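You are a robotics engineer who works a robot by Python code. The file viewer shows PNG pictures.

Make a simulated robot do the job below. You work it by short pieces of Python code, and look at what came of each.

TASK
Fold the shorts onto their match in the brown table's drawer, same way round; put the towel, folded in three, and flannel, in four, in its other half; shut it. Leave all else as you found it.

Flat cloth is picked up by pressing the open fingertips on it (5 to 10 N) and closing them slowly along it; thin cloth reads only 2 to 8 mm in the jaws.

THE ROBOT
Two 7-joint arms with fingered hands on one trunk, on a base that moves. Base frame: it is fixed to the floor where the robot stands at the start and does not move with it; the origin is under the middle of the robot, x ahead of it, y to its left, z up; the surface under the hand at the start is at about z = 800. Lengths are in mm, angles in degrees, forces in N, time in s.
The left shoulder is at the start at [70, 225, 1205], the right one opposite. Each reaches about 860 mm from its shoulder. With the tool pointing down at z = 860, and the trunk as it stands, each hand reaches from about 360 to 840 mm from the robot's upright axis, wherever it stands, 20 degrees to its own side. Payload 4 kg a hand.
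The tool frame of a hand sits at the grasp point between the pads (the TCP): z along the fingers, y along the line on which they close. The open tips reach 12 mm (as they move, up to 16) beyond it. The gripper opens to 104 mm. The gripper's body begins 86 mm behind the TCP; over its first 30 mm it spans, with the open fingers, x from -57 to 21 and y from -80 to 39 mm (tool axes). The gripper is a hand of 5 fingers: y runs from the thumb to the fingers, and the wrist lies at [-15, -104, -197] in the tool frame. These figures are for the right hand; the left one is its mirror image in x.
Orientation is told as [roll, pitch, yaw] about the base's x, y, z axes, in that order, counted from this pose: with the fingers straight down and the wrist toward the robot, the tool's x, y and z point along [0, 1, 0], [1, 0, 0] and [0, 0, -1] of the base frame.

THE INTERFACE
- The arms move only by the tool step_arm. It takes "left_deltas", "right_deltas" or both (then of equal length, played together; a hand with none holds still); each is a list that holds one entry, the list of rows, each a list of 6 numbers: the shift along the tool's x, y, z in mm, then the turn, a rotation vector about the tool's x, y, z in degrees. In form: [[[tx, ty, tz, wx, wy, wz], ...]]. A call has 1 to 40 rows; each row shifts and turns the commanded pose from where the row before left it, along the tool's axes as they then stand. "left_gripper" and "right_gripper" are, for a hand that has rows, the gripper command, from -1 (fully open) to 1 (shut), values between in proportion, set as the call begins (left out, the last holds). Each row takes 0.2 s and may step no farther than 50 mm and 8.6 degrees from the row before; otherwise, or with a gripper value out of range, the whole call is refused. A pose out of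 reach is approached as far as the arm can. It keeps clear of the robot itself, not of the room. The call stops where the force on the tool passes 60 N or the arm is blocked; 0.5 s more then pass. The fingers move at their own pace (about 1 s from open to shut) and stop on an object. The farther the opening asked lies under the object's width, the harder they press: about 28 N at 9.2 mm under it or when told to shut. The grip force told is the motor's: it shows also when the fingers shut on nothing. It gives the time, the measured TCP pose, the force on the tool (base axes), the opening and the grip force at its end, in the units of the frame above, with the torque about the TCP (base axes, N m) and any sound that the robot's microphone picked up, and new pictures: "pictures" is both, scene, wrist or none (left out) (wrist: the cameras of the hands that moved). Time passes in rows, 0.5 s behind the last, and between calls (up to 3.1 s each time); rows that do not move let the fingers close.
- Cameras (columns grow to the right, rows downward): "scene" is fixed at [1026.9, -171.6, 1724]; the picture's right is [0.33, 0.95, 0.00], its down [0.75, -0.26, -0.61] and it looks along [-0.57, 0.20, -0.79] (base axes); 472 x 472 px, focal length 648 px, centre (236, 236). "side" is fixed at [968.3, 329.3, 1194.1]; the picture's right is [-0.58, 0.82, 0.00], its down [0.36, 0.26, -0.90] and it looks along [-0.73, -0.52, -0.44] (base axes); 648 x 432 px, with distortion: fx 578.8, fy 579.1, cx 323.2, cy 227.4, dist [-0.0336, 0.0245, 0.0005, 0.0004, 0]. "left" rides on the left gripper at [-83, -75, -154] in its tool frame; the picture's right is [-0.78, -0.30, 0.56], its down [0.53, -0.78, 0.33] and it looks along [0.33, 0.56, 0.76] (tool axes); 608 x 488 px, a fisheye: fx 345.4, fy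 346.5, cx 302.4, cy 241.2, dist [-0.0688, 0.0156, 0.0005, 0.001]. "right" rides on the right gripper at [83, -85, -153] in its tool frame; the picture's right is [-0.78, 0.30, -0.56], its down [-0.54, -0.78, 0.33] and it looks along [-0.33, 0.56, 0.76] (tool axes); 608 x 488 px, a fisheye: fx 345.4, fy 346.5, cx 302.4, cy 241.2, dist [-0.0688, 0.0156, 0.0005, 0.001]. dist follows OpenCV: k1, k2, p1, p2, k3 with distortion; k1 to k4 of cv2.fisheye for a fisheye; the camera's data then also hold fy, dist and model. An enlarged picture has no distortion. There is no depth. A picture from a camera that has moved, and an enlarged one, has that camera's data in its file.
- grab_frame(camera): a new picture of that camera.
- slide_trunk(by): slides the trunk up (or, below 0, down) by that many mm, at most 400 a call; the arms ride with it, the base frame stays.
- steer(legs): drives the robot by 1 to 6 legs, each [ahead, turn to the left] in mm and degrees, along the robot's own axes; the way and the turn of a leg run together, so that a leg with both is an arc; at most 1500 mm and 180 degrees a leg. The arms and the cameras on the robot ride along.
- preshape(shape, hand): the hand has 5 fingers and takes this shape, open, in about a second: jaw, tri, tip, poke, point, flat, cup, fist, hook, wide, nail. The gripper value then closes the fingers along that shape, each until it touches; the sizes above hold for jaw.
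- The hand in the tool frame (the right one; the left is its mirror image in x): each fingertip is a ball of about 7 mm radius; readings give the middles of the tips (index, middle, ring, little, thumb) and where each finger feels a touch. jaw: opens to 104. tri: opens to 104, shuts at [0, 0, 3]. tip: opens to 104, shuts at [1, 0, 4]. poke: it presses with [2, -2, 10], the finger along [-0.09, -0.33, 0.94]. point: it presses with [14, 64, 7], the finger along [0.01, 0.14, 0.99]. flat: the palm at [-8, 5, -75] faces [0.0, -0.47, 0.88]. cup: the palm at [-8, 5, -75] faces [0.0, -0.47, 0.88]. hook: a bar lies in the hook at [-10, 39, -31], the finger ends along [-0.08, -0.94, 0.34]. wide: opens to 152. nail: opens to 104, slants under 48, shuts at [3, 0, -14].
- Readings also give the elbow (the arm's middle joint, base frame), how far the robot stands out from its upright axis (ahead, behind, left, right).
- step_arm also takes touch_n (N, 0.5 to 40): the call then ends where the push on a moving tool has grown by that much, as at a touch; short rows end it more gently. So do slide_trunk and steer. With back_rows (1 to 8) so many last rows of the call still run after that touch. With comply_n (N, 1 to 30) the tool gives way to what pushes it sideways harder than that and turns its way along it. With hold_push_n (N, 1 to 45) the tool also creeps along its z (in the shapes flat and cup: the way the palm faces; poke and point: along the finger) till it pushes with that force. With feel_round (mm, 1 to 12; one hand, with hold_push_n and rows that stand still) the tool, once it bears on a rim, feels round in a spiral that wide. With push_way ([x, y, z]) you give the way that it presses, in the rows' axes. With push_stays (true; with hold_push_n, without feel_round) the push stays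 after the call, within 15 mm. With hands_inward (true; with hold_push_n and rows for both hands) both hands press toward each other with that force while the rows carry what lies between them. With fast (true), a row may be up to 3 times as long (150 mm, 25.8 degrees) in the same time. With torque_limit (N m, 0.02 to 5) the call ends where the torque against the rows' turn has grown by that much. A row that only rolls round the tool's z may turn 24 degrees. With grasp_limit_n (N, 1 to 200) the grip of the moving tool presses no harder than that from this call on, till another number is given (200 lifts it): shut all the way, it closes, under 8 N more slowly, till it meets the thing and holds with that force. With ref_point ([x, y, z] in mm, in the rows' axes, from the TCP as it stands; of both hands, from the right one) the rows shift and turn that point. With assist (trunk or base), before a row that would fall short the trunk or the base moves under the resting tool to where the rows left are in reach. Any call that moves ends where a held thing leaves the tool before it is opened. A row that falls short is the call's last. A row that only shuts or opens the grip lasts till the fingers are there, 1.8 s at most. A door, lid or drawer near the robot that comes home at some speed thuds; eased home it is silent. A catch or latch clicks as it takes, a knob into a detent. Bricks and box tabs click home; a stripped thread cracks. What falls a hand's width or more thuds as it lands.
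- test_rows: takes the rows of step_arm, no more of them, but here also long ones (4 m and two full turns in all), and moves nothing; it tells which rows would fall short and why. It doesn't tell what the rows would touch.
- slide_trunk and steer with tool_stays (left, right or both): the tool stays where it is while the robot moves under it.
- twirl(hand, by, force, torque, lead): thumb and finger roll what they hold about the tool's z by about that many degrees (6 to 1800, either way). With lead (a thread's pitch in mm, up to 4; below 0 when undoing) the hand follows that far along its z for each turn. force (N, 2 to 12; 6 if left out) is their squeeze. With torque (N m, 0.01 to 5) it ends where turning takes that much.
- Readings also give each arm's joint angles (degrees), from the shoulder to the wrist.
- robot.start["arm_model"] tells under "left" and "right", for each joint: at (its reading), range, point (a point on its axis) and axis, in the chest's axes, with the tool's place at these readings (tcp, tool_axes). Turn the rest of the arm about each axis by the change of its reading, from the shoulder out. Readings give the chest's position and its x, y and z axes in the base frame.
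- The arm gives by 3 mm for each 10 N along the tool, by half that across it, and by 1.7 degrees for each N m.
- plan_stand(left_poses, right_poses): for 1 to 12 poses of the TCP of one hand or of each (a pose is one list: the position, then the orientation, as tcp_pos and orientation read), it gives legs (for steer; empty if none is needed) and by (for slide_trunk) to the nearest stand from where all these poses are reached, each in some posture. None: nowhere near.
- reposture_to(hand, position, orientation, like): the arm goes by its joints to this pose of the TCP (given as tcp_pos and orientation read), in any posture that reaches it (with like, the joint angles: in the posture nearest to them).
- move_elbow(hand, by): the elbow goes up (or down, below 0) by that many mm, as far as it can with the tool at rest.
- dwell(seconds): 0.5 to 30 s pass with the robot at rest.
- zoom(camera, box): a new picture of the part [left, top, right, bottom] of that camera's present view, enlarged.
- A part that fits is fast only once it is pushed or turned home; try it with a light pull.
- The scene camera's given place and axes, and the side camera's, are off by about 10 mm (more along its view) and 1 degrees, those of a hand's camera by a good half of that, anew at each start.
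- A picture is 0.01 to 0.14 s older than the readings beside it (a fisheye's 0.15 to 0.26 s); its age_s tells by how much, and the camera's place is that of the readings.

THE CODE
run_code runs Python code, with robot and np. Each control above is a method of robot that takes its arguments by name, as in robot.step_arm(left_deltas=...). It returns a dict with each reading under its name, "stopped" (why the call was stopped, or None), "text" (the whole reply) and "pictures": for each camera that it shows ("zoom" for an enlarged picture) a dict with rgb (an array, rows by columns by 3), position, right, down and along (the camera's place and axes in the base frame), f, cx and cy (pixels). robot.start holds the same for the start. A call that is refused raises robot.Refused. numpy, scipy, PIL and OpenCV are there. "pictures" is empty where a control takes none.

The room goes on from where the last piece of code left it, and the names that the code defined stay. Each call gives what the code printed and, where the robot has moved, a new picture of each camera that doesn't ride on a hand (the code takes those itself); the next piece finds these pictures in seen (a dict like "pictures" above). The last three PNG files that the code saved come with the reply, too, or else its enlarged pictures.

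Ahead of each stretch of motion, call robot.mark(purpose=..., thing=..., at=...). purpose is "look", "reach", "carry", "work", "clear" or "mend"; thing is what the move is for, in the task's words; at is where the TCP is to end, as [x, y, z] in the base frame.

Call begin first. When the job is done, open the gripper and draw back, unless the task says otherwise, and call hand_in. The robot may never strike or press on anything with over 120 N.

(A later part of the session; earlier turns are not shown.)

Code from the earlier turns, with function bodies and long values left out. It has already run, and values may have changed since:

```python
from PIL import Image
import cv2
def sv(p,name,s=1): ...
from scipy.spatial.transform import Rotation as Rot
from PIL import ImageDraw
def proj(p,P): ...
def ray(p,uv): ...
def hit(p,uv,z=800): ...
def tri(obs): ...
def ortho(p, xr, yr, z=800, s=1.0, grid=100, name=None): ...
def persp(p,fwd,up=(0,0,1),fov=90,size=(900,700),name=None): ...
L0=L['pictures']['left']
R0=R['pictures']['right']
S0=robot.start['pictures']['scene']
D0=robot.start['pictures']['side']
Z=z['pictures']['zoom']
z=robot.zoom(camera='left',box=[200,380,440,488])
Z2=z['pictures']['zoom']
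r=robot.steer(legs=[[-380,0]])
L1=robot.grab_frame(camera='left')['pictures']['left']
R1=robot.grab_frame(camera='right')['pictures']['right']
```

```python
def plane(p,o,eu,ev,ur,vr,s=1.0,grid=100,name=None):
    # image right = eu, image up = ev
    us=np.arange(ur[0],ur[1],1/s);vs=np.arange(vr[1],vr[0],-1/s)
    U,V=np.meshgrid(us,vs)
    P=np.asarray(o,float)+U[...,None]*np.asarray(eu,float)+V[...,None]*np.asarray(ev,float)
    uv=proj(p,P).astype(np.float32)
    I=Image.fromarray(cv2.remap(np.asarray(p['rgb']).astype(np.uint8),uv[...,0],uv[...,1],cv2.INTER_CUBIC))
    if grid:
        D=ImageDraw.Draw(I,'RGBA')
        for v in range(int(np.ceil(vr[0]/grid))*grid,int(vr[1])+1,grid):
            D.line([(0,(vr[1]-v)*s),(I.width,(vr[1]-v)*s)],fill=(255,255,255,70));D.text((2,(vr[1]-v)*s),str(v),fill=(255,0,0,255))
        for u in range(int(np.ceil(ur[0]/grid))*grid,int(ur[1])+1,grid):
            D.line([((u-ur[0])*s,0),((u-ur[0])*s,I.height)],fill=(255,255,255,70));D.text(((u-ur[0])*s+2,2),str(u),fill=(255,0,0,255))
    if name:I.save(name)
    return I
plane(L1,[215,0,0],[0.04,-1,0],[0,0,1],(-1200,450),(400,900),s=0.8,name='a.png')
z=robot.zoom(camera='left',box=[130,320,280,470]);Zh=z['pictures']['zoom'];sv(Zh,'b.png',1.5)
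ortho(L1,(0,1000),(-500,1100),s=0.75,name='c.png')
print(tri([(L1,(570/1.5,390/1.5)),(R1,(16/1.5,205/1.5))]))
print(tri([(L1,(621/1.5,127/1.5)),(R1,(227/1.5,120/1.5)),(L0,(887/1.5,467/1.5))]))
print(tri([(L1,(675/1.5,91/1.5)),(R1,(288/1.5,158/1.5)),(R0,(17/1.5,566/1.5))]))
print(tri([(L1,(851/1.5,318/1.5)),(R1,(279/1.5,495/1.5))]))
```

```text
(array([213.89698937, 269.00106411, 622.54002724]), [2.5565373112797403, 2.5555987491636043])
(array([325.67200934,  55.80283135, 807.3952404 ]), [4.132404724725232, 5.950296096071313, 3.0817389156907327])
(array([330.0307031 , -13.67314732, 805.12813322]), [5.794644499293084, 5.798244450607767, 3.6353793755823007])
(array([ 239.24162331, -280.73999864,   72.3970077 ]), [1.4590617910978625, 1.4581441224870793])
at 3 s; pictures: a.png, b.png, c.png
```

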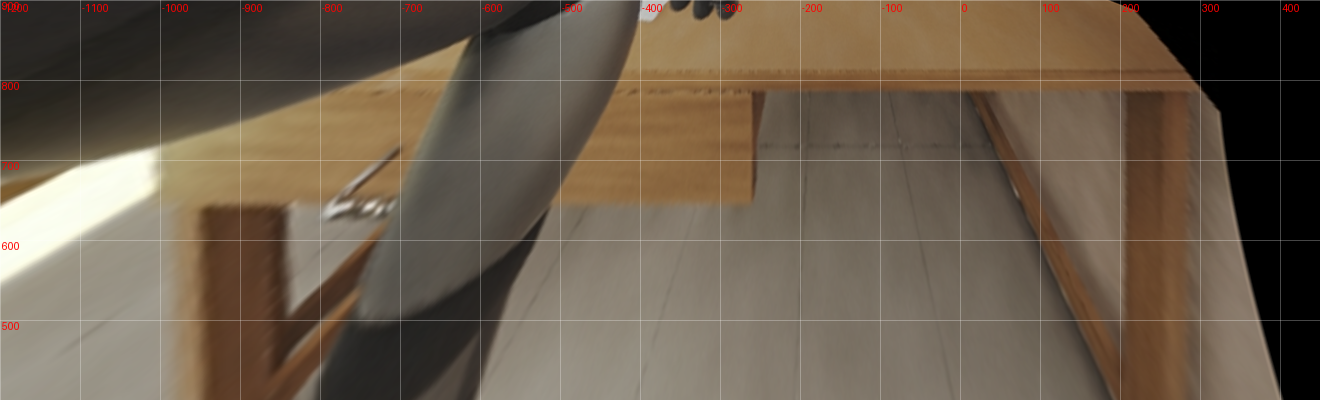

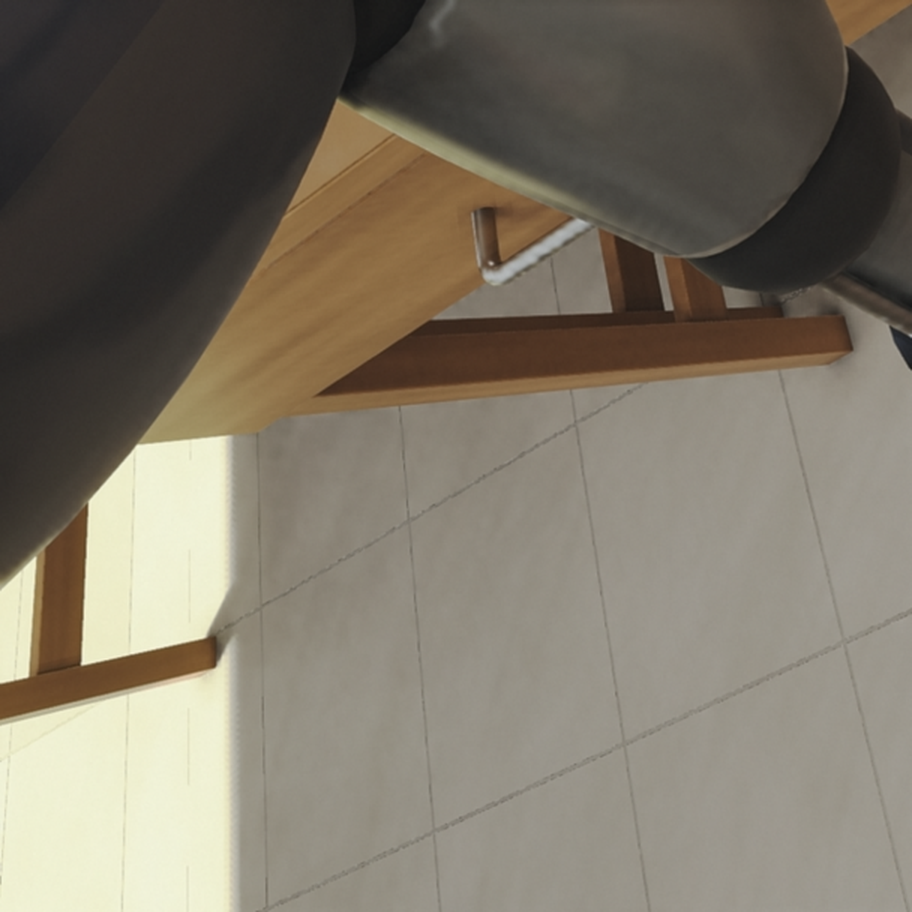

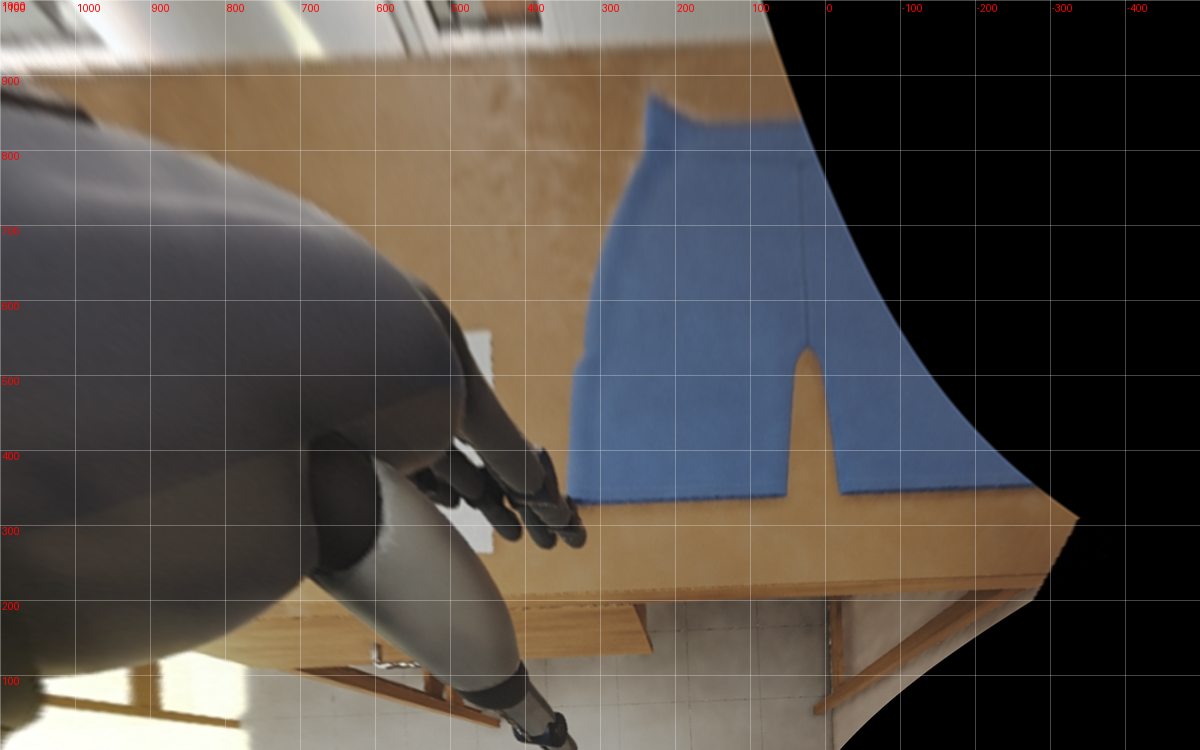

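```python
from scipy.optimize import least_squares
from scipy.spatial.transform import Slerp
RR0=np.array([[0,1,0],[1,0,0],[0,0,-1.]]).T
def R_of(o): return Rot.from_euler('xyz',o,degrees=True).as_matrix()@RR0
def o_of(R): return Rot.from_matrix(R@RR0.T).as_euler('xyz',degrees=True)
def Rz(a): return Rot.from_euler('z',a,degrees=True).as_matrix()
AM=robot.start['arm_model']
def rod(a,t):
    K=np.array([[0,-a[2],a[1]],[a[2],0,-a[0]],[-a[1],a[0],0]]);return np.eye(3)+np.sin(t)*K+(1-np.cos(t))*K@K
_A={h:dict(at=np.array(AM[h]['at']),pt=np.array(AM[h]['point']),ax=np.array(AM[h]['axis'])/np.linalg.norm(AM[h]['axis'],axis=1)[:,None],tcp=np.array(AM[h]['tcp']),R=Rot.from_matrix(np.array(AM[h]['tool_axes']).T).as_matrix(),rg=np.array(AM[h]['range'])) for h in AM}
def fk(h,q):
    A=_A[h];R=np.eye(3);t=np.zeros(3);pts=[];axs=[]
    for i in range(7):
        pts.append(R@A['pt'][i]+t);axs.append(R@A['ax'][i])
        Ri=rod(A['ax'][i],np.radians(q[i]-A['at'][i]))
        t=t+R@(A['pt'][i]-Ri@A['pt'][i]);R=R@Ri
    return R@A['tcp']+t,R@A['R'],np.array(pts),np.array(axs)
def ik(h,p,R,q0,it=60,mid=0.02):
    A=_A[h];q=np.array(q0,float);lo=A['rg'][:,0]+1;hi=A['rg'][:,1]-1;q=np.clip(q,lo,hi)
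    c=(lo+hi)/2;w=(hi-lo)/2
    for k in range(it):
        P,Rq,pts,axs=fk(h,q)
        e=np.r_[p-P,200*Rot.from_matrix(R@Rq.T).as_rotvec()]
        J=np.vstack([np.cross(axs,P-pts).T,200*axs.T])*np.pi/180
        free=np.ones(7,bool)
        for _ in range(3):
            Jf=J*free;Ji=Jf.T@np.linalg.inv(Jf@Jf.T+0.05*np.eye(6))
            g=-((q-c)/w)**5*3*free if k<it-15 else np.zeros(7)
            dq=Ji@e+(np.eye(7)-Ji@Jf)@g
            bad=((q+dq<lo)&(q<=lo+1e-6))|((q+dq>hi)&(q>=hi-1e-6))
            if not (bad&free).any():break
            free&=~bad
        m=np.abs(dq).max()
        if m>10:dq*=10/m
        q=np.clip(q+dq,lo,hi)
        if m<0.02:break
    P,Rq,pts,axs=fk(h,q)
    return q,np.linalg.norm(p-P),np.degrees(np.linalg.norm(Rot.from_matrix(R@Rq.T).as_rotvec())),pts
def ikw(h,pos,ori,stand,q0=None):
    # stand = x,y,heading,chest z
    C=np.array([stand[0],stand[1],stand[3]]);Rb=Rz(stand[2])
    R=R_of(ori) if np.ndim(ori)==1 else ori
    q,ep,er,pts=ik(h,Rb.T@(np.array(pos,float)-C),Rb.T@R,_A[h]['at'] if q0 is None else q0)
    return q,ep,er,pts@Rb.T+C
np.set_printoptions(precision=1,suppress=True,linewidth=160)
TY=2.5
U=Rz(TY)@[1,0,0];V=Rz(TY)@[0,1,0]
H=np.array([150,620,705.])
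for stand in [(-150,90,45,1150),(-150,90,45,1100),(-100,60,60,1100),(-100,60,60,1150),(0,30,75,1100),(-200,100,45,1100),(-200,100,45,1205)]:
    print(stand);q=None
    for d in [0,200,400]:
        q,ep,er,pts=ikw('left',H-d*U,[0,-30,TY],stand,q)
        print('  ',d,q,round(ep,1),round(er,1),'elbow',pts[3],'wrist',pts[5])
```

```text
(-150, 90, 45, 1150)
   0 [ 20.3  37.  -39.2  81.1  96.5 -20.6 -59.8] 0.0 0.0 elbow [-316.2  508.4  901.1] wrist [-39.6 626.6 823.6]
   200 [-18.2  43.5  -1.4  96.2 112.6 -35.9 -83.1] 0.0 0.0 elbow [-459.5  419.1  916. ] wrist [-239.4  617.9  823.6]
   400 [-35.4  29.7  36.5  88.9 113.6 -71.3 -97.6] 0.0 0.0 elbow [-488.4  315.5  912. ] wrist [-439.2  609.2  823.6]
(-150, 90, 45, 1100)
   0 [ 19.9  39.3 -35.   89.7  81.2 -24.9 -41.9] 0.0 0.0 elbow [-327.   514.   858.7] wrist [-39.6 626.6 823.6]
   200 [-21.5  49.5   1.5 104.7 110.6 -33.1 -73.3] 0.0 0.0 elbow [-479.6  433.8  893.7] wrist [-239.4  617.9  823.6]
   400 [-37.8  29.2  42.6  97.3 112.3 -73.3 -89.2] 0.0 0.0 elbow [-495.6  307.   868.7] wrist [-439.2  609.2  823.6]
(-100, 60, 60, 1100)
   0 [ 29.4  24.1 -35.5  76.   87.4 -39.3 -59.3] 0.0 0.0 elbow [-285.3  437.3  841.5] wrist [-39.6 626.6 823.6]
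   200 [  4.5  43.  -13.7  91.8 105.1 -48.7 -73.6] 0.0 0.0 elbow [-432.4  376.9  857.6] wrist [-239.4  617.9  823.6]
   400 [-17.8  45.4  18.7  84.7 116.6 -72.8 -91.2] 0.0 0.0 elbow [-493.1  308.1  878.2] wrist [-439.2  609.2  823.6]
(-100, 60, 60, 1150)
   0 [ 28.6  21.1 -36.2  66.6  95.3 -37.6 -72.5] 0.0 0.0 elbow [-271.2  428.5  883.8] wrist [-39.6 626.6 823.6]
   200 [  4.9  38.4 -14.9  83.2 107.  -49.6 -83. ] 0.0 0.0 elbow [-413.3  369.5  891. ] wrist [-239.4  617.9  823.6]
   400 [-13.7  42.8  13.6  75.9 115.9 -73.3 -98.7] 0.0 0.0 elbow [-476.   314.1  913.4] wrist [-439.2  609.2  823.6]
(0, 30, 75, 1100)
   0 [ 36.4  14.4 -34.2  62.1  92.5 -53.9 -74.4] 0.0 0.0 elbow [-215.1  371.7  850.4] wrist [-39.6 626.6 823.6]
   200 [ 23.2  33.5 -19.5  72.4 103.6 -67.9 -82.7] 0.0 0.0 elbow [-336.9  324.3  851.3] wrist [-239.4  617.9  823.6]
   400 [ 19.   45.8  -6.9  56.5 113.2 -88.  -99.3] 0.0 0.0 elbow [-401.8  307.5  887.6] wrist [-439.2  609.2  823.6]
(-200, 100, 45, 1100)
   0 [ 27.   34.1 -41.3  84.5  74.2 -23.3 -34.7] 0.0 0.0 elbow [-333.3  531.   856.8] wrist [-39.6 626.7 823.6]
   200 [-10.3  54.3 -14.9 105.2 107.2 -22.6 -65.6] 0.0 0.0 elbow [-508.5  484.5  903.2] wrist [-239.4  617.9  823.6]
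   400 [-39.1  31.8  34.7 103.3 112.3 -62.4 -86.1] 0.0 0.0 elbow [-552.9  325.   876.8] wrist [-439.2  609.2  823.6]
(-200, 100, 45, 1205)
   0 [ 52.4  33.8 -99.7  63.5  61.7  17.4   8. ] 0.0 0.0 elbow [-269.4  585.  1028.5] wrist [-39.6 626.7 823.6]
   200 [ 37.3  61.2 -93.   85.8  53.1  26.1   4.9] 0.0 0.0 elbow [-432.5  581.1 1064.2] wrist [-239.4  618.   823.6]
   400 [ 18.9  77.7 -91.7  83.9  44.1  50.3   8.9] 0.0 0.0 elbow [-514.4  553.6 1119.9] wrist [-439.2  609.2  823.6]
at 3 s; pictures: none, as the robot has not moved
```

```python
S1=seen['scene'];D1=seen['side']
ortho(R1,(-700,1000),(-700,1300),z=0,s=0.55,name='a.png')
ortho(L1,(-700,1000),(-700,1600),z=0,s=0.55,name='b.png')
ortho(S1,(-1300,300),(-700,1600),z=0,s=0.55,name='c.png')
# column corners: scene vs side
print('col top of outer sleeve', hit(D1,(531,70),900),hit(D1,(611,72),900))
for uv in [(98,155),(153,145),(92,118),(146,108),(47,180),(218,155)]: print(uv,hit(S1,uv,200),hit(S1,uv,250))
```

```text
col top of outer sleeve [-569.2 -106.   900. ] [-667.3   67.6  900. ]
(98, 155) [-536.8 -111.1  200. ] [-485.5 -113.1  250. ]
(153, 145) [-523.1   70.6  200. ] [-472.2   62.7  250. ]
(92, 118) [-718.3  -94.7  200. ] [-661.   -97.2  250. ]
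(146, 108) [-707.5   93.3  200. ] [-650.6   84.6  250. ]
(47, 180) [-480.5 -286.2  200. ] [-431.1 -282.5  250. ]
(218, 155) [-409.2  260.   200. ] [-362.1  245.9  250. ]
at 3 s; pictures: a.png, b.png, c.png
```

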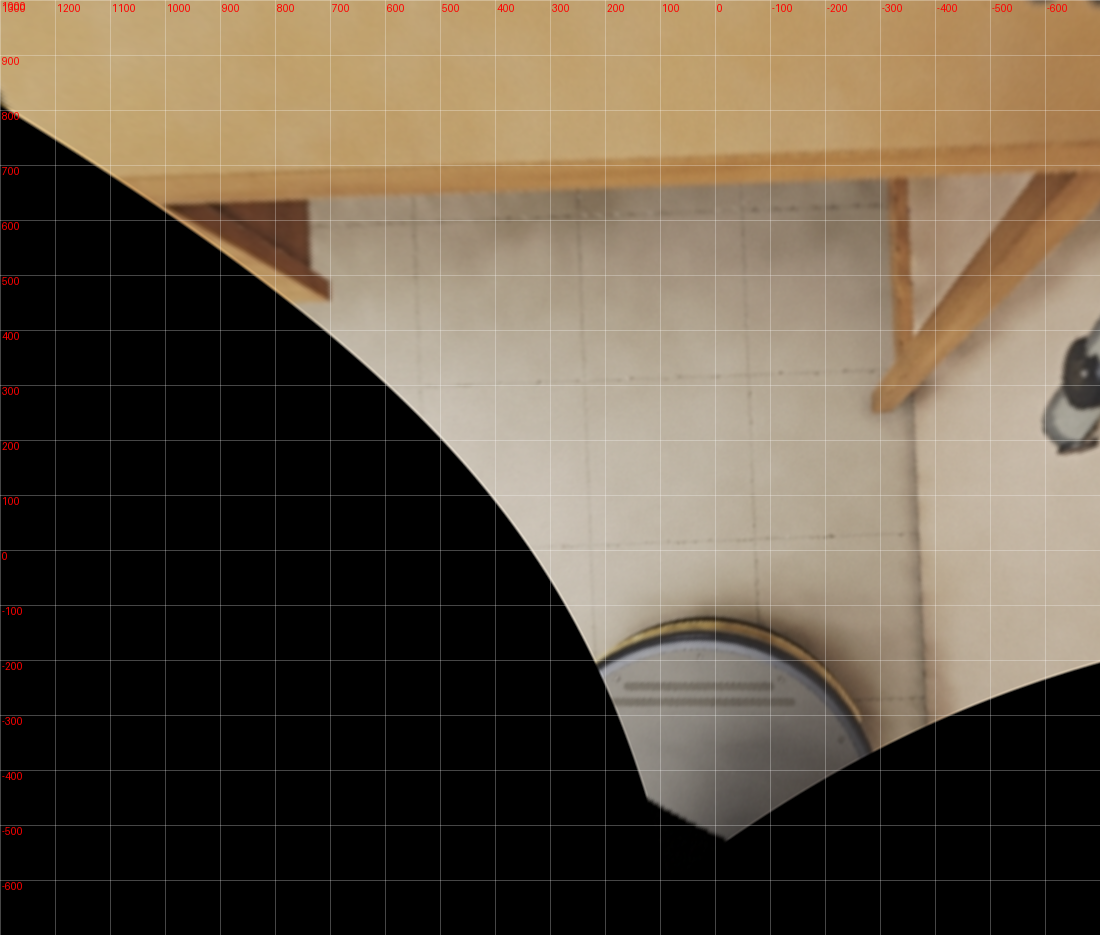

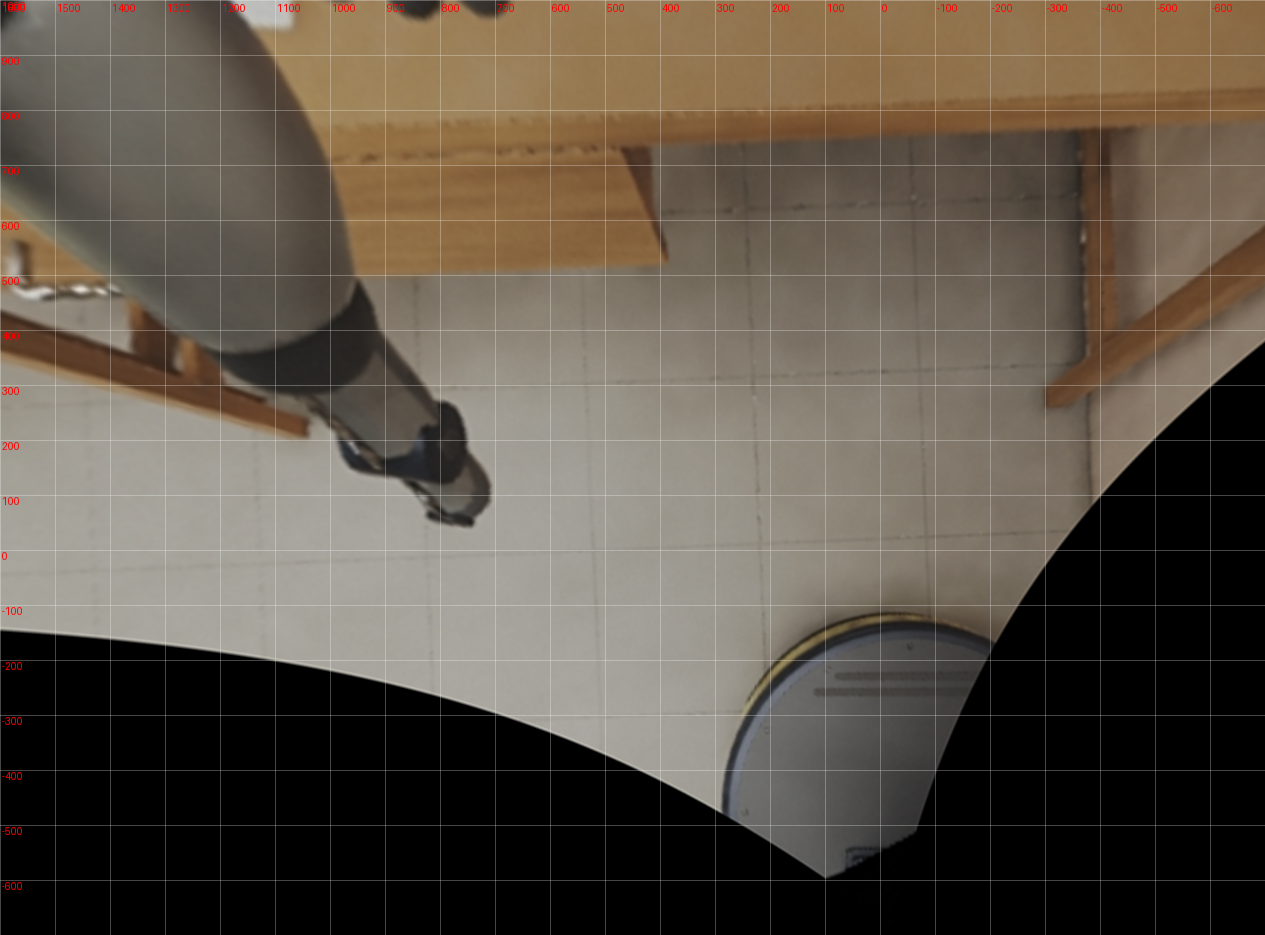

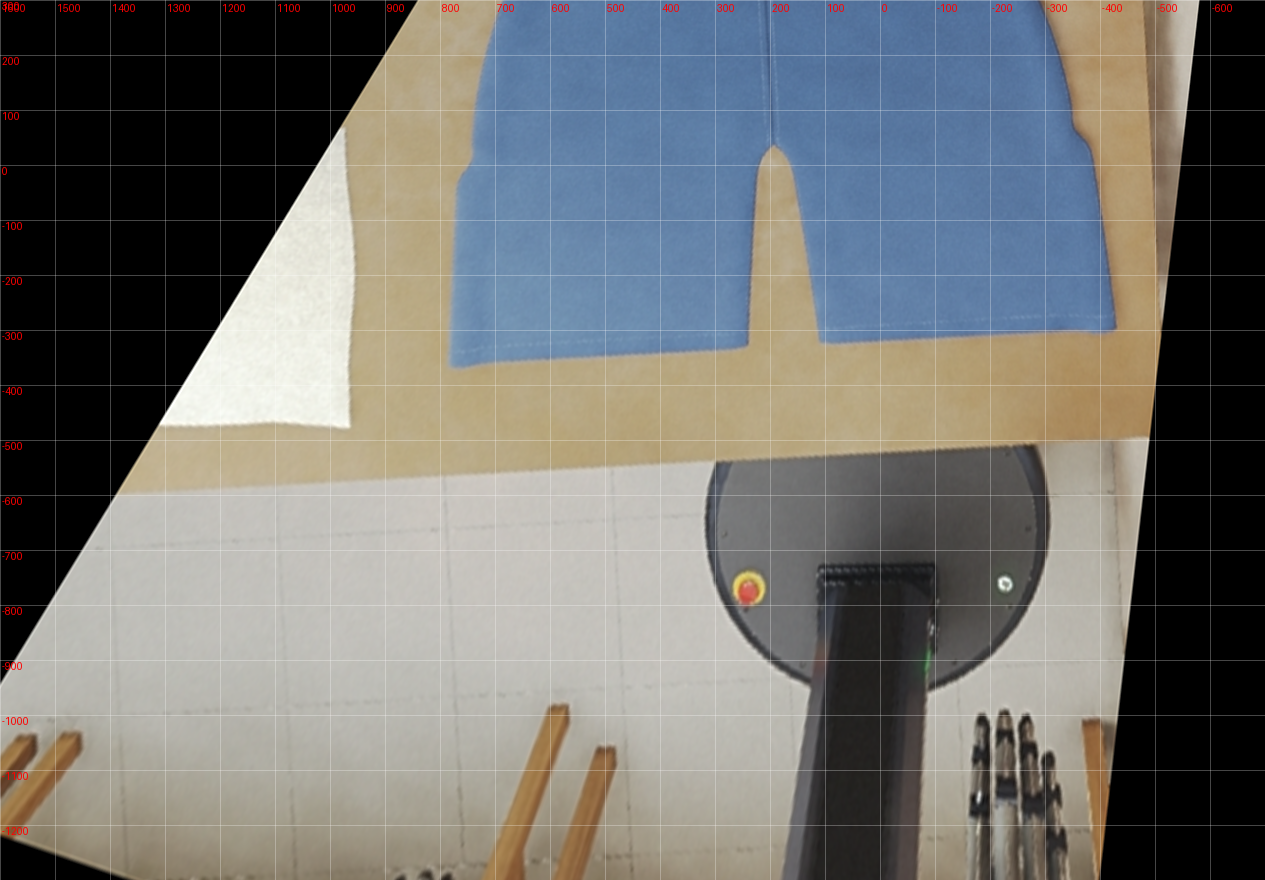

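```python
print(tri([(Zh,(492/1.5,275/1.5)),(Z,(575,369))]))
robot.mark(purpose='reach',thing="brown table's drawer",at=[-42,525,1010])
r=robot.steer(legs=[[212,0],[108,55]])
def show(r):
    print('stopped:',r.get('stopped'),'t',r['t'],'base',r['robot x, y, heading'],'chest',r['chest position'])
    for h in ('left','right'):
        print(h,r[h+'_tcp_pos'],r[h+'_orientation'],'F',r[h+'_wrist_force'],'w',r[h+'_width'],'ff',r[h+'_finger_force'],'q',r[h+'_joint angles'],'el',r[h+'_elbow'])
    for l in r['text'].split('\n'):
        k=l.split(':')[0]
        if not any(k.endswith(s) for s in ('tcp_pos','orientation','wrist_force','ft_torque','width','finger_force','shape','fingertips','joint angles','elbow','heading','stands out','chest position','chest axes','(down, up)')) and k!='t': print('  >',l)
ST=r;show(r)
def cam(c): return robot.grab_frame(camera=c)['pictures'][c]
L2=cam('left');R2=cam('right')
sv(L2,'l.png',1.5);sv(R2,'r.png',1.5)
```

```text
(array([153.4, 700.5, 709.5]), [2.1010780870017314, 2.0987753260239135])
stopped: None t 7.1 base [-78.3, 48.0, 56.6] chest [-80.6, 48.8, 1204.9]
left [-55.8, 524.0, 1009.8] [0.0, 0.0, 56.6] F [-1.2, 2.5, 0.4] w 103.7 ff 0.2 q [23.6, 38.9, -8.9, 143.8, 38.7, -114.8, 39.6] el [-334.0, 446.0, 976.0]
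right [323.5, 357.3, 974.1] [0.0, 0.2, 56.4] F [0.8, 2.8, 1.6] w 103.7 ff 0.1 q [24.5, 8.5, -14.0, 129.2, 5.6, -115.1, 18.0] el [267.0, 87.0, 916.0]
at 7 s; pictures: scene, side, l.png, r.png
```

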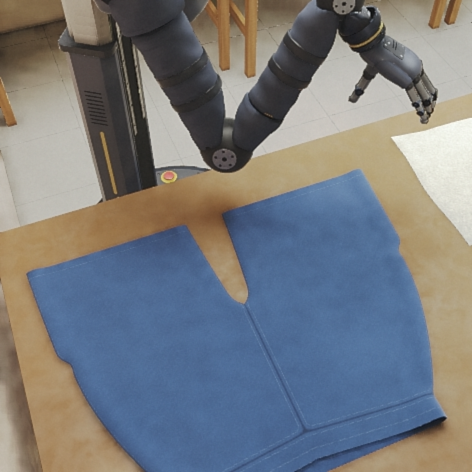

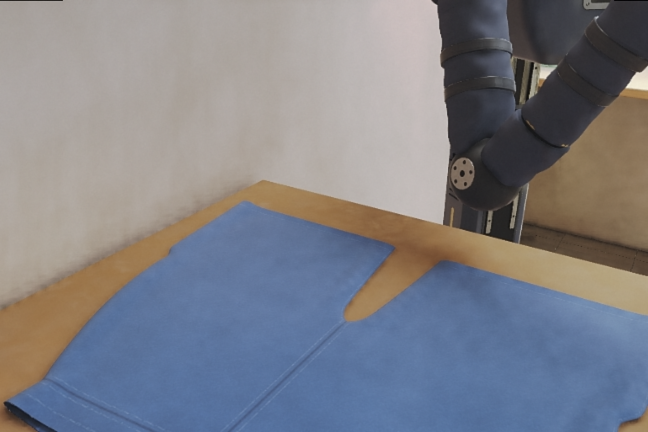

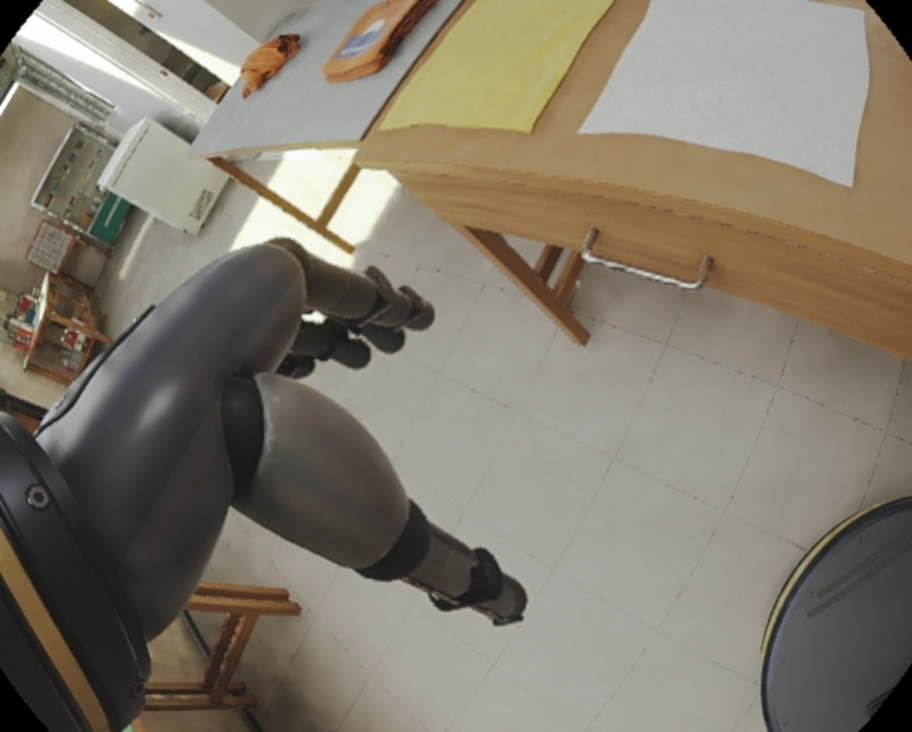

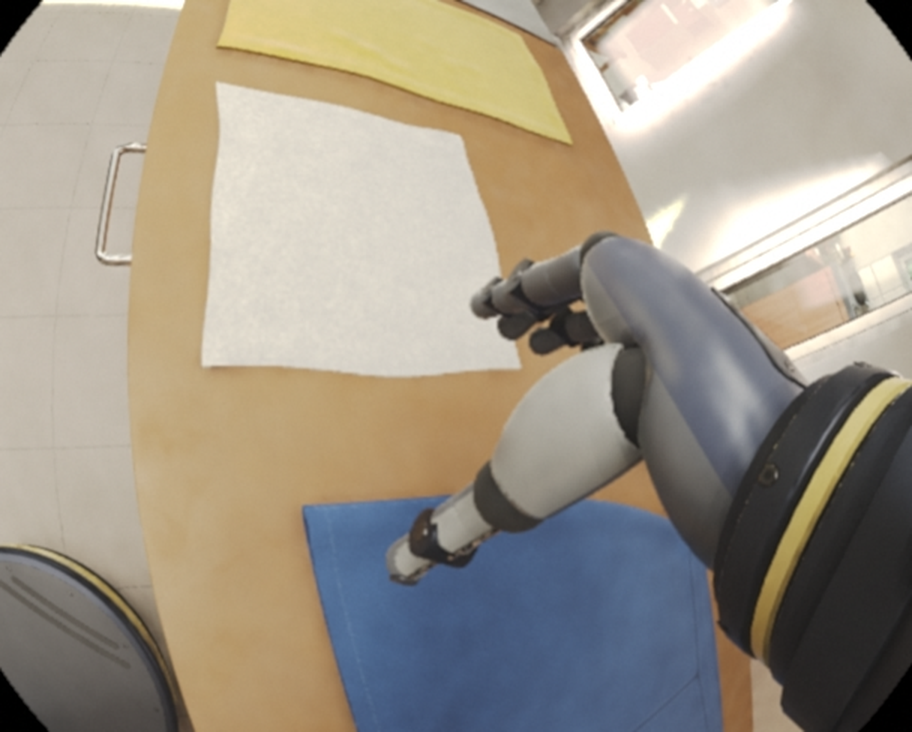

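```python
def zm(c,box): return robot.zoom(camera=c,box=[int(b) for b in box])['pictures']['zoom']
Za=zm('left',[372,115,492,235]);Zb=zm('right',[30,76,150,196])
sv(Za,'a.png',1.5);sv(Zb,'b.png',1.5)
ortho(R2,(0,1000),(100,1300),s=0.9,name='c.png')
```

```text
at 7 s; pictures: a.png, b.png, c.png
```

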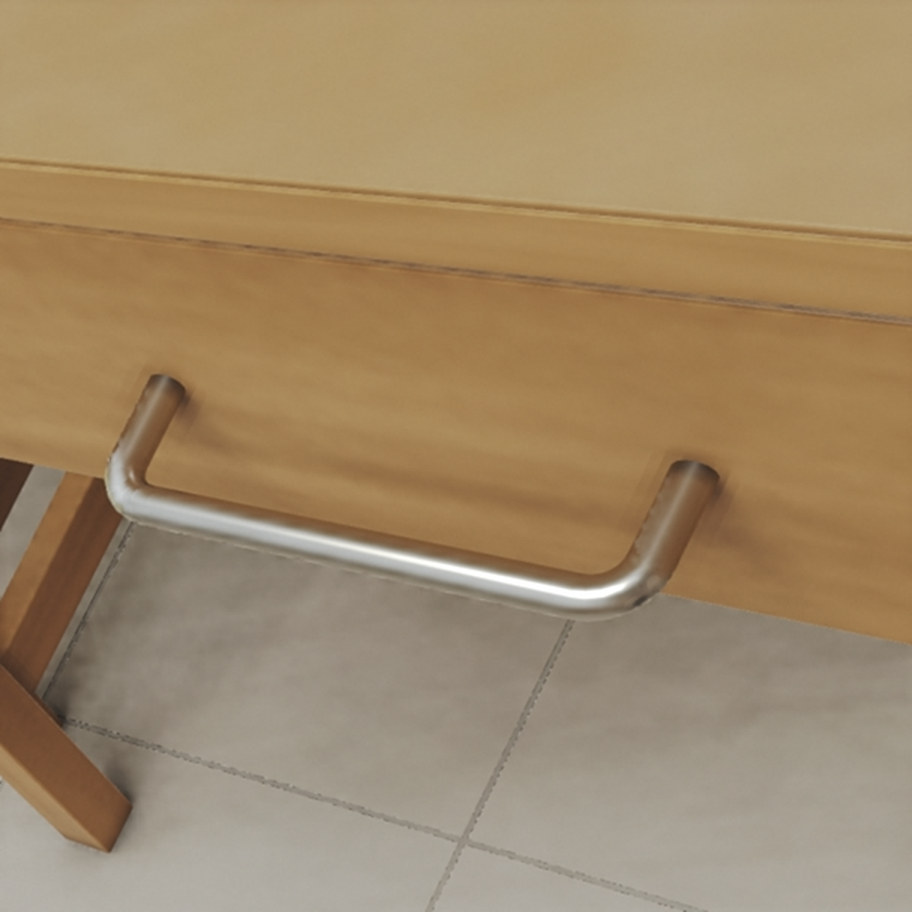

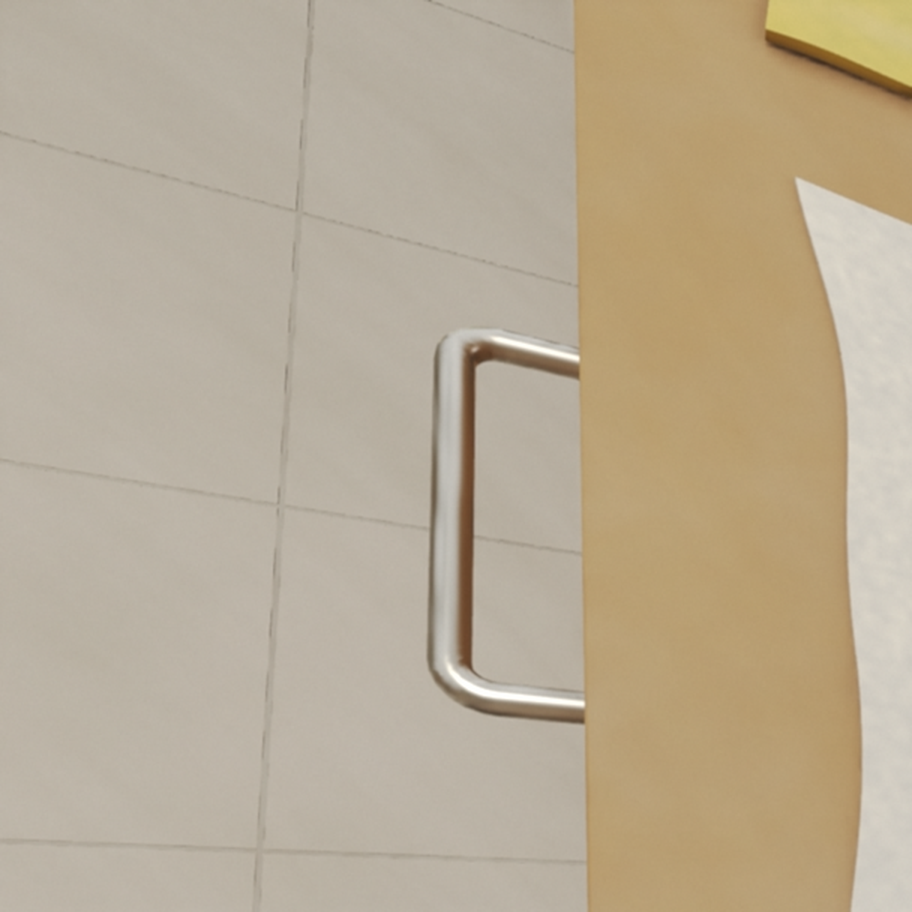

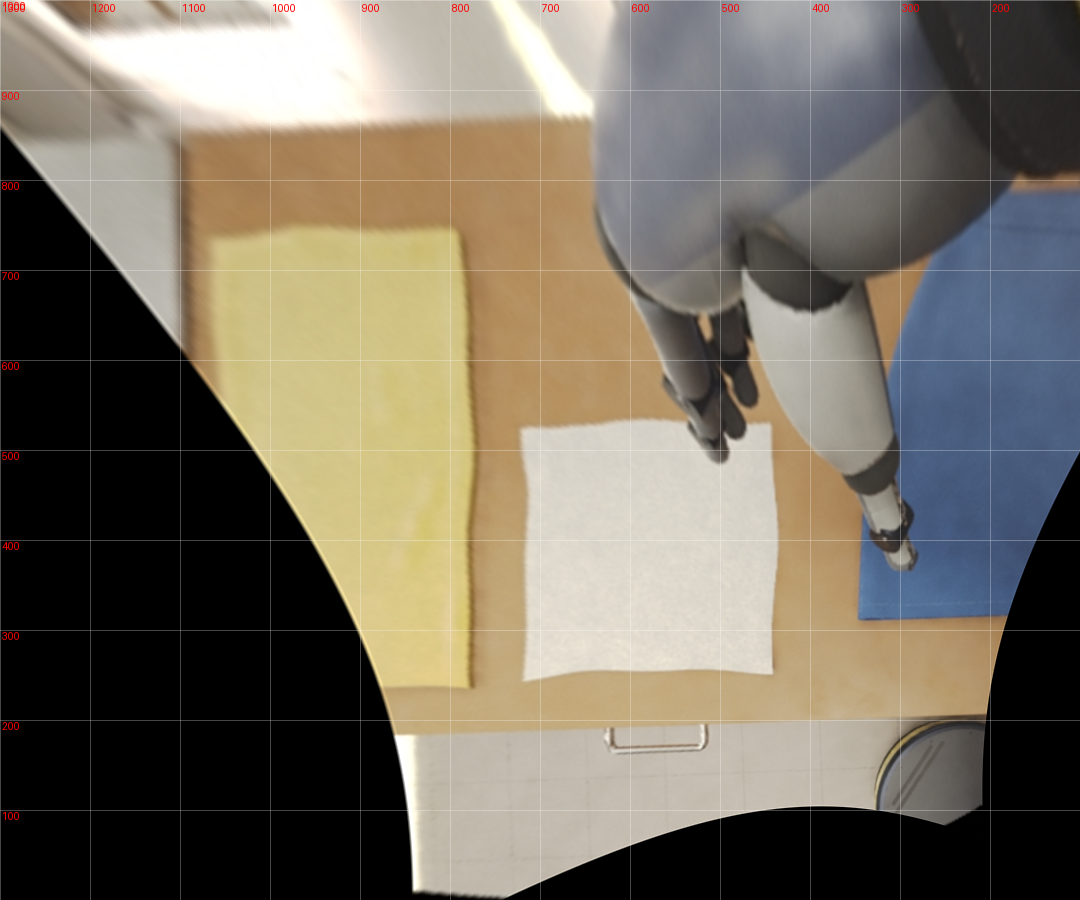

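```python
k=1/1.5
OBS={ # name: list of (camera kind, picture, uv)
'A':[('left',L0,(542*k,674*k)),('right',R2,(303*k,506*k)),('scene',S1,(360.5,170)),('right',R1,(45*k,14*k))],
'B':[('left',L0,(888*k,467*k)),('left',L1,(622*k,127*k)),('right',R1,(227*k,119*k)),('scene',S1,(223,213)),('side',D1,(441,261))],
'C':[('right',R0,(16*k,566*k)),('left',L1,(675*k,90*k)),('right',R1,(287*k,158*k)),('scene',S1,(186.5,225.5)),('side',D1,(394,245))],
'D':[('scene',S1,(26.5,272)),('side',D1,(246,201))],
'E':[('left',L0,(776*k,238*k)),('right',R0,(105*k,294*k)),('left',L1,(557*k,49*k)),('right',R1,(348*k,59*k)),('scene',S1,(243,304)),('side',D1,(346,321))],
'F':[('left',L0,(620*k,101*k)),('right',R0,(264*k,114*k)),('scene',S1,(305,431)),('right',R2,(698*k,677*k))],
'G':[('left',L2,(852*k,185*k)),('right',R2,(202*k,366*k)),('scene',S1,(391,137))],
'H':[('left',L2,(579*k,133*k)),('right',R2,(216*k,82*k))],
'I':[('left',L2,(864*k,12*k)),('right',R2,(520*k,369*k))],
'J':[('left',L0,(224*k,569*k)),('right',R2,(461*k,135*k))],
'K':[('left',L2,(530*k,130*k)),('right',R2,(218*k,45*k))],
'Tbr':[('right',R0,(572*k,220*k)),('right',R1,(596*k,104*k))],
'hl':[('left',Za,(125*k,490*k)),('right',Zb,(460*k,349*k)),('left',Zh,(492*k,273*k))],
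'hr':[('left',Za,(630*k,592*k)),('right',Zb,(460*k,686*k))],
'leg':[('left',L1,(849*k,319*k)),('right',R1,(277*k,494*k))],
}
KINDS=['left','right','scene','side']
CAL={c:np.zeros(6) for c in KINDS}
def corr(p,d):
    M=np.array([p['right'],p['down'],p['along']]).T
    q=dict(p);q['position']=np.asarray(p['position'])+M@d[:3]
    M2=M@Rot.from_rotvec(np.radians(d[3:])).as_matrix()
    q['right'],q['down'],q['along']=M2.T
    return q
def C(kind,p): return corr(p,CAL[kind])
def bundle(OBS,zfix={}):
    names=list(OBS)
    X0=np.array([tri([(C(c,p),uv) for c,p,uv in OBS[n]])[0] for n in names])
    sig={'left':[4,4,4,.5,.5,.5],'right':[4,4,4,.5,.5,.5],'scene':[10,10,20,1,1,1],'side':[10,10,20,1,1,1]}
    def f(x):
        cal={c:x[6*i:6*i+6] for i,c in enumerate(KINDS)};X=x[24:].reshape(-1,3);res=[]
        for n,P in zip(names,X):
            for c,p,uv in OBS[n]:
                q=corr(p,cal[c]);res+=list(np.cross(ray(q,uv),P-q['position'])/1.5)
            if n in zfix: res.append((P[2]-zfix[n][0])/zfix[n][1])
        for c in KINDS: res+=list(cal[c]/sig[c])
        return np.array(res)
    s=least_squares(f,np.r_[np.concatenate([CAL[c] for c in KINDS]),X0.ravel()],loss='soft_l1')
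    for i,c in enumerate(KINDS): CAL[c]=s.x[6*i:6*i+6];print(c,np.round(CAL[c],2).tolist())
    out={}
    for n,P in zip(names,s.x[24:].reshape(-1,3)):
        out[n]=P;print(n,P,np.array([np.linalg.norm(np.cross(ray(C(c,p),uv),P-C(c,p)['position'])) for c,p,uv in OBS[n]]))
    return out
PT=bundle(OBS)
for uv in [(167*k,388*k),(694*k,476*k)]: print('post base',hit(C('left',Za),uv,PT['hl'][2]))
```

```text
left [1.46, 6.83, 4.97, 0.15, 0.03, 0.21]
right [8.67, 2.86, -6.72, 0.07, -0.46, -0.04]
scene [4.38, -0.88, 2.66, -0.58, 0.37, 0.78]
side [-5.23, -2.64, -3.54, -0.33, -0.25, -0.27]
A [314.1 340.  806.6] [0.4 1.  0.6 0.4]
B [323.6  58.8 805. ] [0.5 0.5 0.6 1.2 1. ]
C [325.6 -13.1 805.4] [0.3 1.6 0.9 2.  1.2]
D [ 326.  -297.4  800.5] [0.2 0.2]
E [513.4  28.9 803.3] [0.7 0.6 3.1 1.3 1.4 0.6]
F [742.9  38.2 803.6] [0.1 0.5 0.4 0.4]
G [253.  437.4 805.3] [0.4 0.5 0.1]
H [243.9 715.4 805.7] [0.2 0.2]
I [535.6 440.3 800.4] [0. 0.]
J [532.1 725.7 799.9] [0. 0.]
K [237. 773. 810.] [0.5 0.5]
Tbr [ 925.6 -312.5  798. ] [0.4 0.4]
hl [154.1 706.8 703.4] [1.2 1.5 0.4]
hr [160.4 574.6 702.9] [0.3 0.3]
leg [ 241.9 -281.3   39.9] [0.5 0.5]
post base [185.9 712.1 703.4]
post base [190.9 573.8 703.4]
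at 7 s; pictures: none, as the robot has not moved
```

```python
from scipy.interpolate import PchipInterpolator
def planeN(p,a,b):
    n=np.cross(ray(p,a),ray(p,b));return n/np.linalg.norm(n)
pa=C('left',Za);pb=C('right',Zb)
na=planeN(pa,(200*k,520*k),(540*k,591*k));nb=planeN(pb,(456*k,400*k),(450*k,640*k))
d=np.cross(na,nb);d/=np.linalg.norm(d)
BAR=np.linalg.solve([na,nb,[0,1,0]],[na@pa['position'],nb@pb['position'],641]);print(BAR,d*100)
def pose(h,r=None):
    r=r or ST;return np.array(r[h+'_tcp_pos'],float),R_of(r[h+'_orientation'])
def asR(o): return R_of(o) if np.ndim(o)==1 else np.asarray(o)
def curve(p0,R0,wps):
    # smooth curve through waypoints; returns function of s in [0,len(wps)]
    P=[np.asarray(p0,float)]+[np.asarray(w[0],float) for w in wps];Rs=[R0]+[asR(w[1]) for w in wps]
    t=np.arange(len(P));return P,Rs
def sample(starts,wpss,step=35,ang=6.5,ease=True,n=None):
    # starts: {hand:(p,R)}, wpss: {hand:[(p,o),...]} with equally many waypoints; returns {hand:[(p,R),...]}
    hs=list(wpss);D={h:curve(*starts[h],wpss[h]) for h in hs};m=len(wpss[hs[0]])
    seg=np.array([max(max(np.linalg.norm(D[h][0][i+1]-D[h][0][i])/step,np.degrees(np.linalg.norm(Rot.from_matrix(D[h][1][i+1]@D[h][1][i].T).as_rotvec()))/ang) for h in hs)+1e-3 for i in range(m)])
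    t=np.r_[0,np.cumsum(seg)];T=t[-1]
    N=n or max(1,int(np.ceil(T+(1.5 if ease else 0))))
    while True:
        w=np.ones(N)
        if ease and N>=4: w[0]=0.55;w[-1]=0.35;w[-2]=0.75
        s=np.minimum(np.cumsum(w)/w.sum()*T,T);out={};ok=True
        for h in hs:
            P=PchipInterpolator(t,np.array(D[h][0]))(s) if m>1 else D[h][0][0]+np.outer(s/T,D[h][0][1]-D[h][0][0])
            Rs=Slerp(t,Rot.from_matrix(np.array(D[h][1])))(s).as_matrix()
            out[h]=list(zip(P,Rs));rw=np.array(rows_of(starts[h],out[h]))
            if np.linalg.norm(rw[:,:3],axis=1).max()>49.5 or np.linalg.norm(rw[:,3:],axis=1).max()>8.5: ok=False
        if ok: return out
        N+=1
def rows_of(start,poses):
    p,R=start;rows=[]
    for P,Q in poses:
        rows.append([float(x) for x in np.r_[R.T@(P-p),np.degrees(Rot.from_matrix(R.T@Q).as_rotvec())]]);p,R=P,Q
    return rows
def G(w): return float(np.clip(1-2*w/104,-1,1))
def plan(left=None,right=None,step=35,ang=6.5,ease=True,n=None,still=0,starts=None):
    wp={h:w for h,w in (('left',left),('right',right)) if w}
    st={h:(starts or {}).get(h) or pose(h) for h in wp}
    ps=sample(st,wp,step,ang,ease,n)
    return {h+'_deltas':[rows_of(st[h],ps[h])+[[0.]*6]*still] for h in wp}
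def test(**kw):
    a=plan(**kw);t=robot.test_rows(**a);print(len(list(a.values())[0][0]),'rows:',t['text']);return t
def go(left=None,right=None,step=35,ang=6.5,ease=True,n=None,still=0,starts=None,quiet=False,**kw):
    global ST
    a=plan(left,right,step,ang,ease,n,still,starts)
    ST=robot.step_arm(**a,**kw)
    if not quiet: show(ST)
    return ST
def hold(hands,n=2,quiet=False,**kw):
    global ST
    ST=robot.step_arm(**{h+'_deltas':[[[0.]*6]*n] for h in hands},**kw)
    if not quiet: show(ST)
    return ST
OH=[0,-30,TY];zt=R_of(OH)[:,2]
PG=BAR-9*V+6*zt
print(PG,PG-60*zt)
test(left=[(PG-60*zt,OH),(PG,OH),(PG-400*U,OH)])
```

```text
[155.  641.  698.7] [-3.7 99.9 -0.9]
[158.4 632.1 693.5] [128.4 630.8 745.5]
34 rows: every row is in reach
left fingertips at the last pose, as now bent (base frame): [[-189.0, 611.0, 720.0], [-189.0, 628.0, 719.0], [-191.0, 645.0, 723.0], [-203.0, 660.0, 738.0], [-291.0, 613.0, 662.0]]
at 7 s; pictures: scene, side
```

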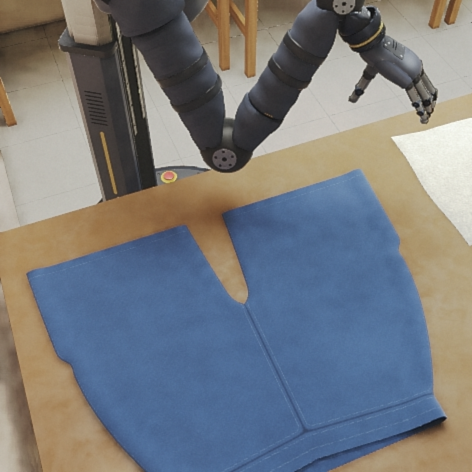

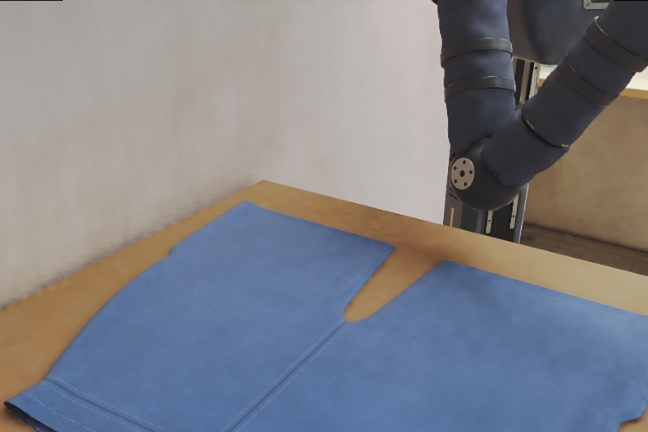

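```python
BAR[2]=701;PG=BAR-9*V+6*zt
robot.mark(purpose='reach',thing="drawer handle",at=PG.round().tolist())
go(left=[(PG-130*zt+[0,0,5],[0,-26,10]),(PG-45*zt,OH)],left_gripper=G(28))
print(ST['left_fingertips'])
L3=cam('left');Zb2=zm('right',[10,76,160,226])
def mark_pts(p,pts,name,s=1.5,col=(255,0,0)):
    im=Image.fromarray(np.asarray(p['rgb']).astype(np.uint8));im=im.resize((int(im.width*s),int(im.height*s)),Image.LANCZOS)
    D=ImageDraw.Draw(im)
    for uv in proj(p,np.array(pts))*s: D.ellipse([uv[0]-3,uv[1]-3,uv[0]+3,uv[1]+3],outline=col)
    im.save(name)
def tips(h,r=None):
    r=r or ST;p,R=pose(h,r);return p+np.array(r[h+'_fingertips'])@R.T
pts=[BAR+V*s for s in (-60,-30,0,30,60)]+list(tips('left'))
mark_pts(C('left',L3),pts,'a.png');mark_pts(C('right',Zb2),pts,'b.png')
```

```text
stopped: None t 10.0 base [-78.3, 48.0, 56.5] chest [-80.6, 49.3, 1205.0]
left [136.8, 631.5, 734.2] [-0.3, -30.0, 2.9] F [-0.9, 1.5, -1.4] w 28.1 ff 0.0 q [22.5, 20.9, -21.2, 63.3, 94.5, -45.4, -81.1] el [-247.0, 406.0, 925.0]
right [323.5, 357.8, 974.0] [0.0, 0.2, 56.4] F [-0.5, 1.8, 2.3] w 103.7 ff 0.0 q [24.5, 8.5, -14.0, 129.2, 5.6, -115.1, 18.0] el [267.0, 87.0, 916.0]
  > left joints allow a turn about the tool's z of: [110.0, -70.0]
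[[-6.4, 21.5, 4.3], [11.5, 21.5, 4.0], [27.1, 21.8, 0.2], [43.6, 24.4, -11.8], [0.4, -20.6, 3.7]]
at 10 s; pictures: scene, side, a.png, b.png
```

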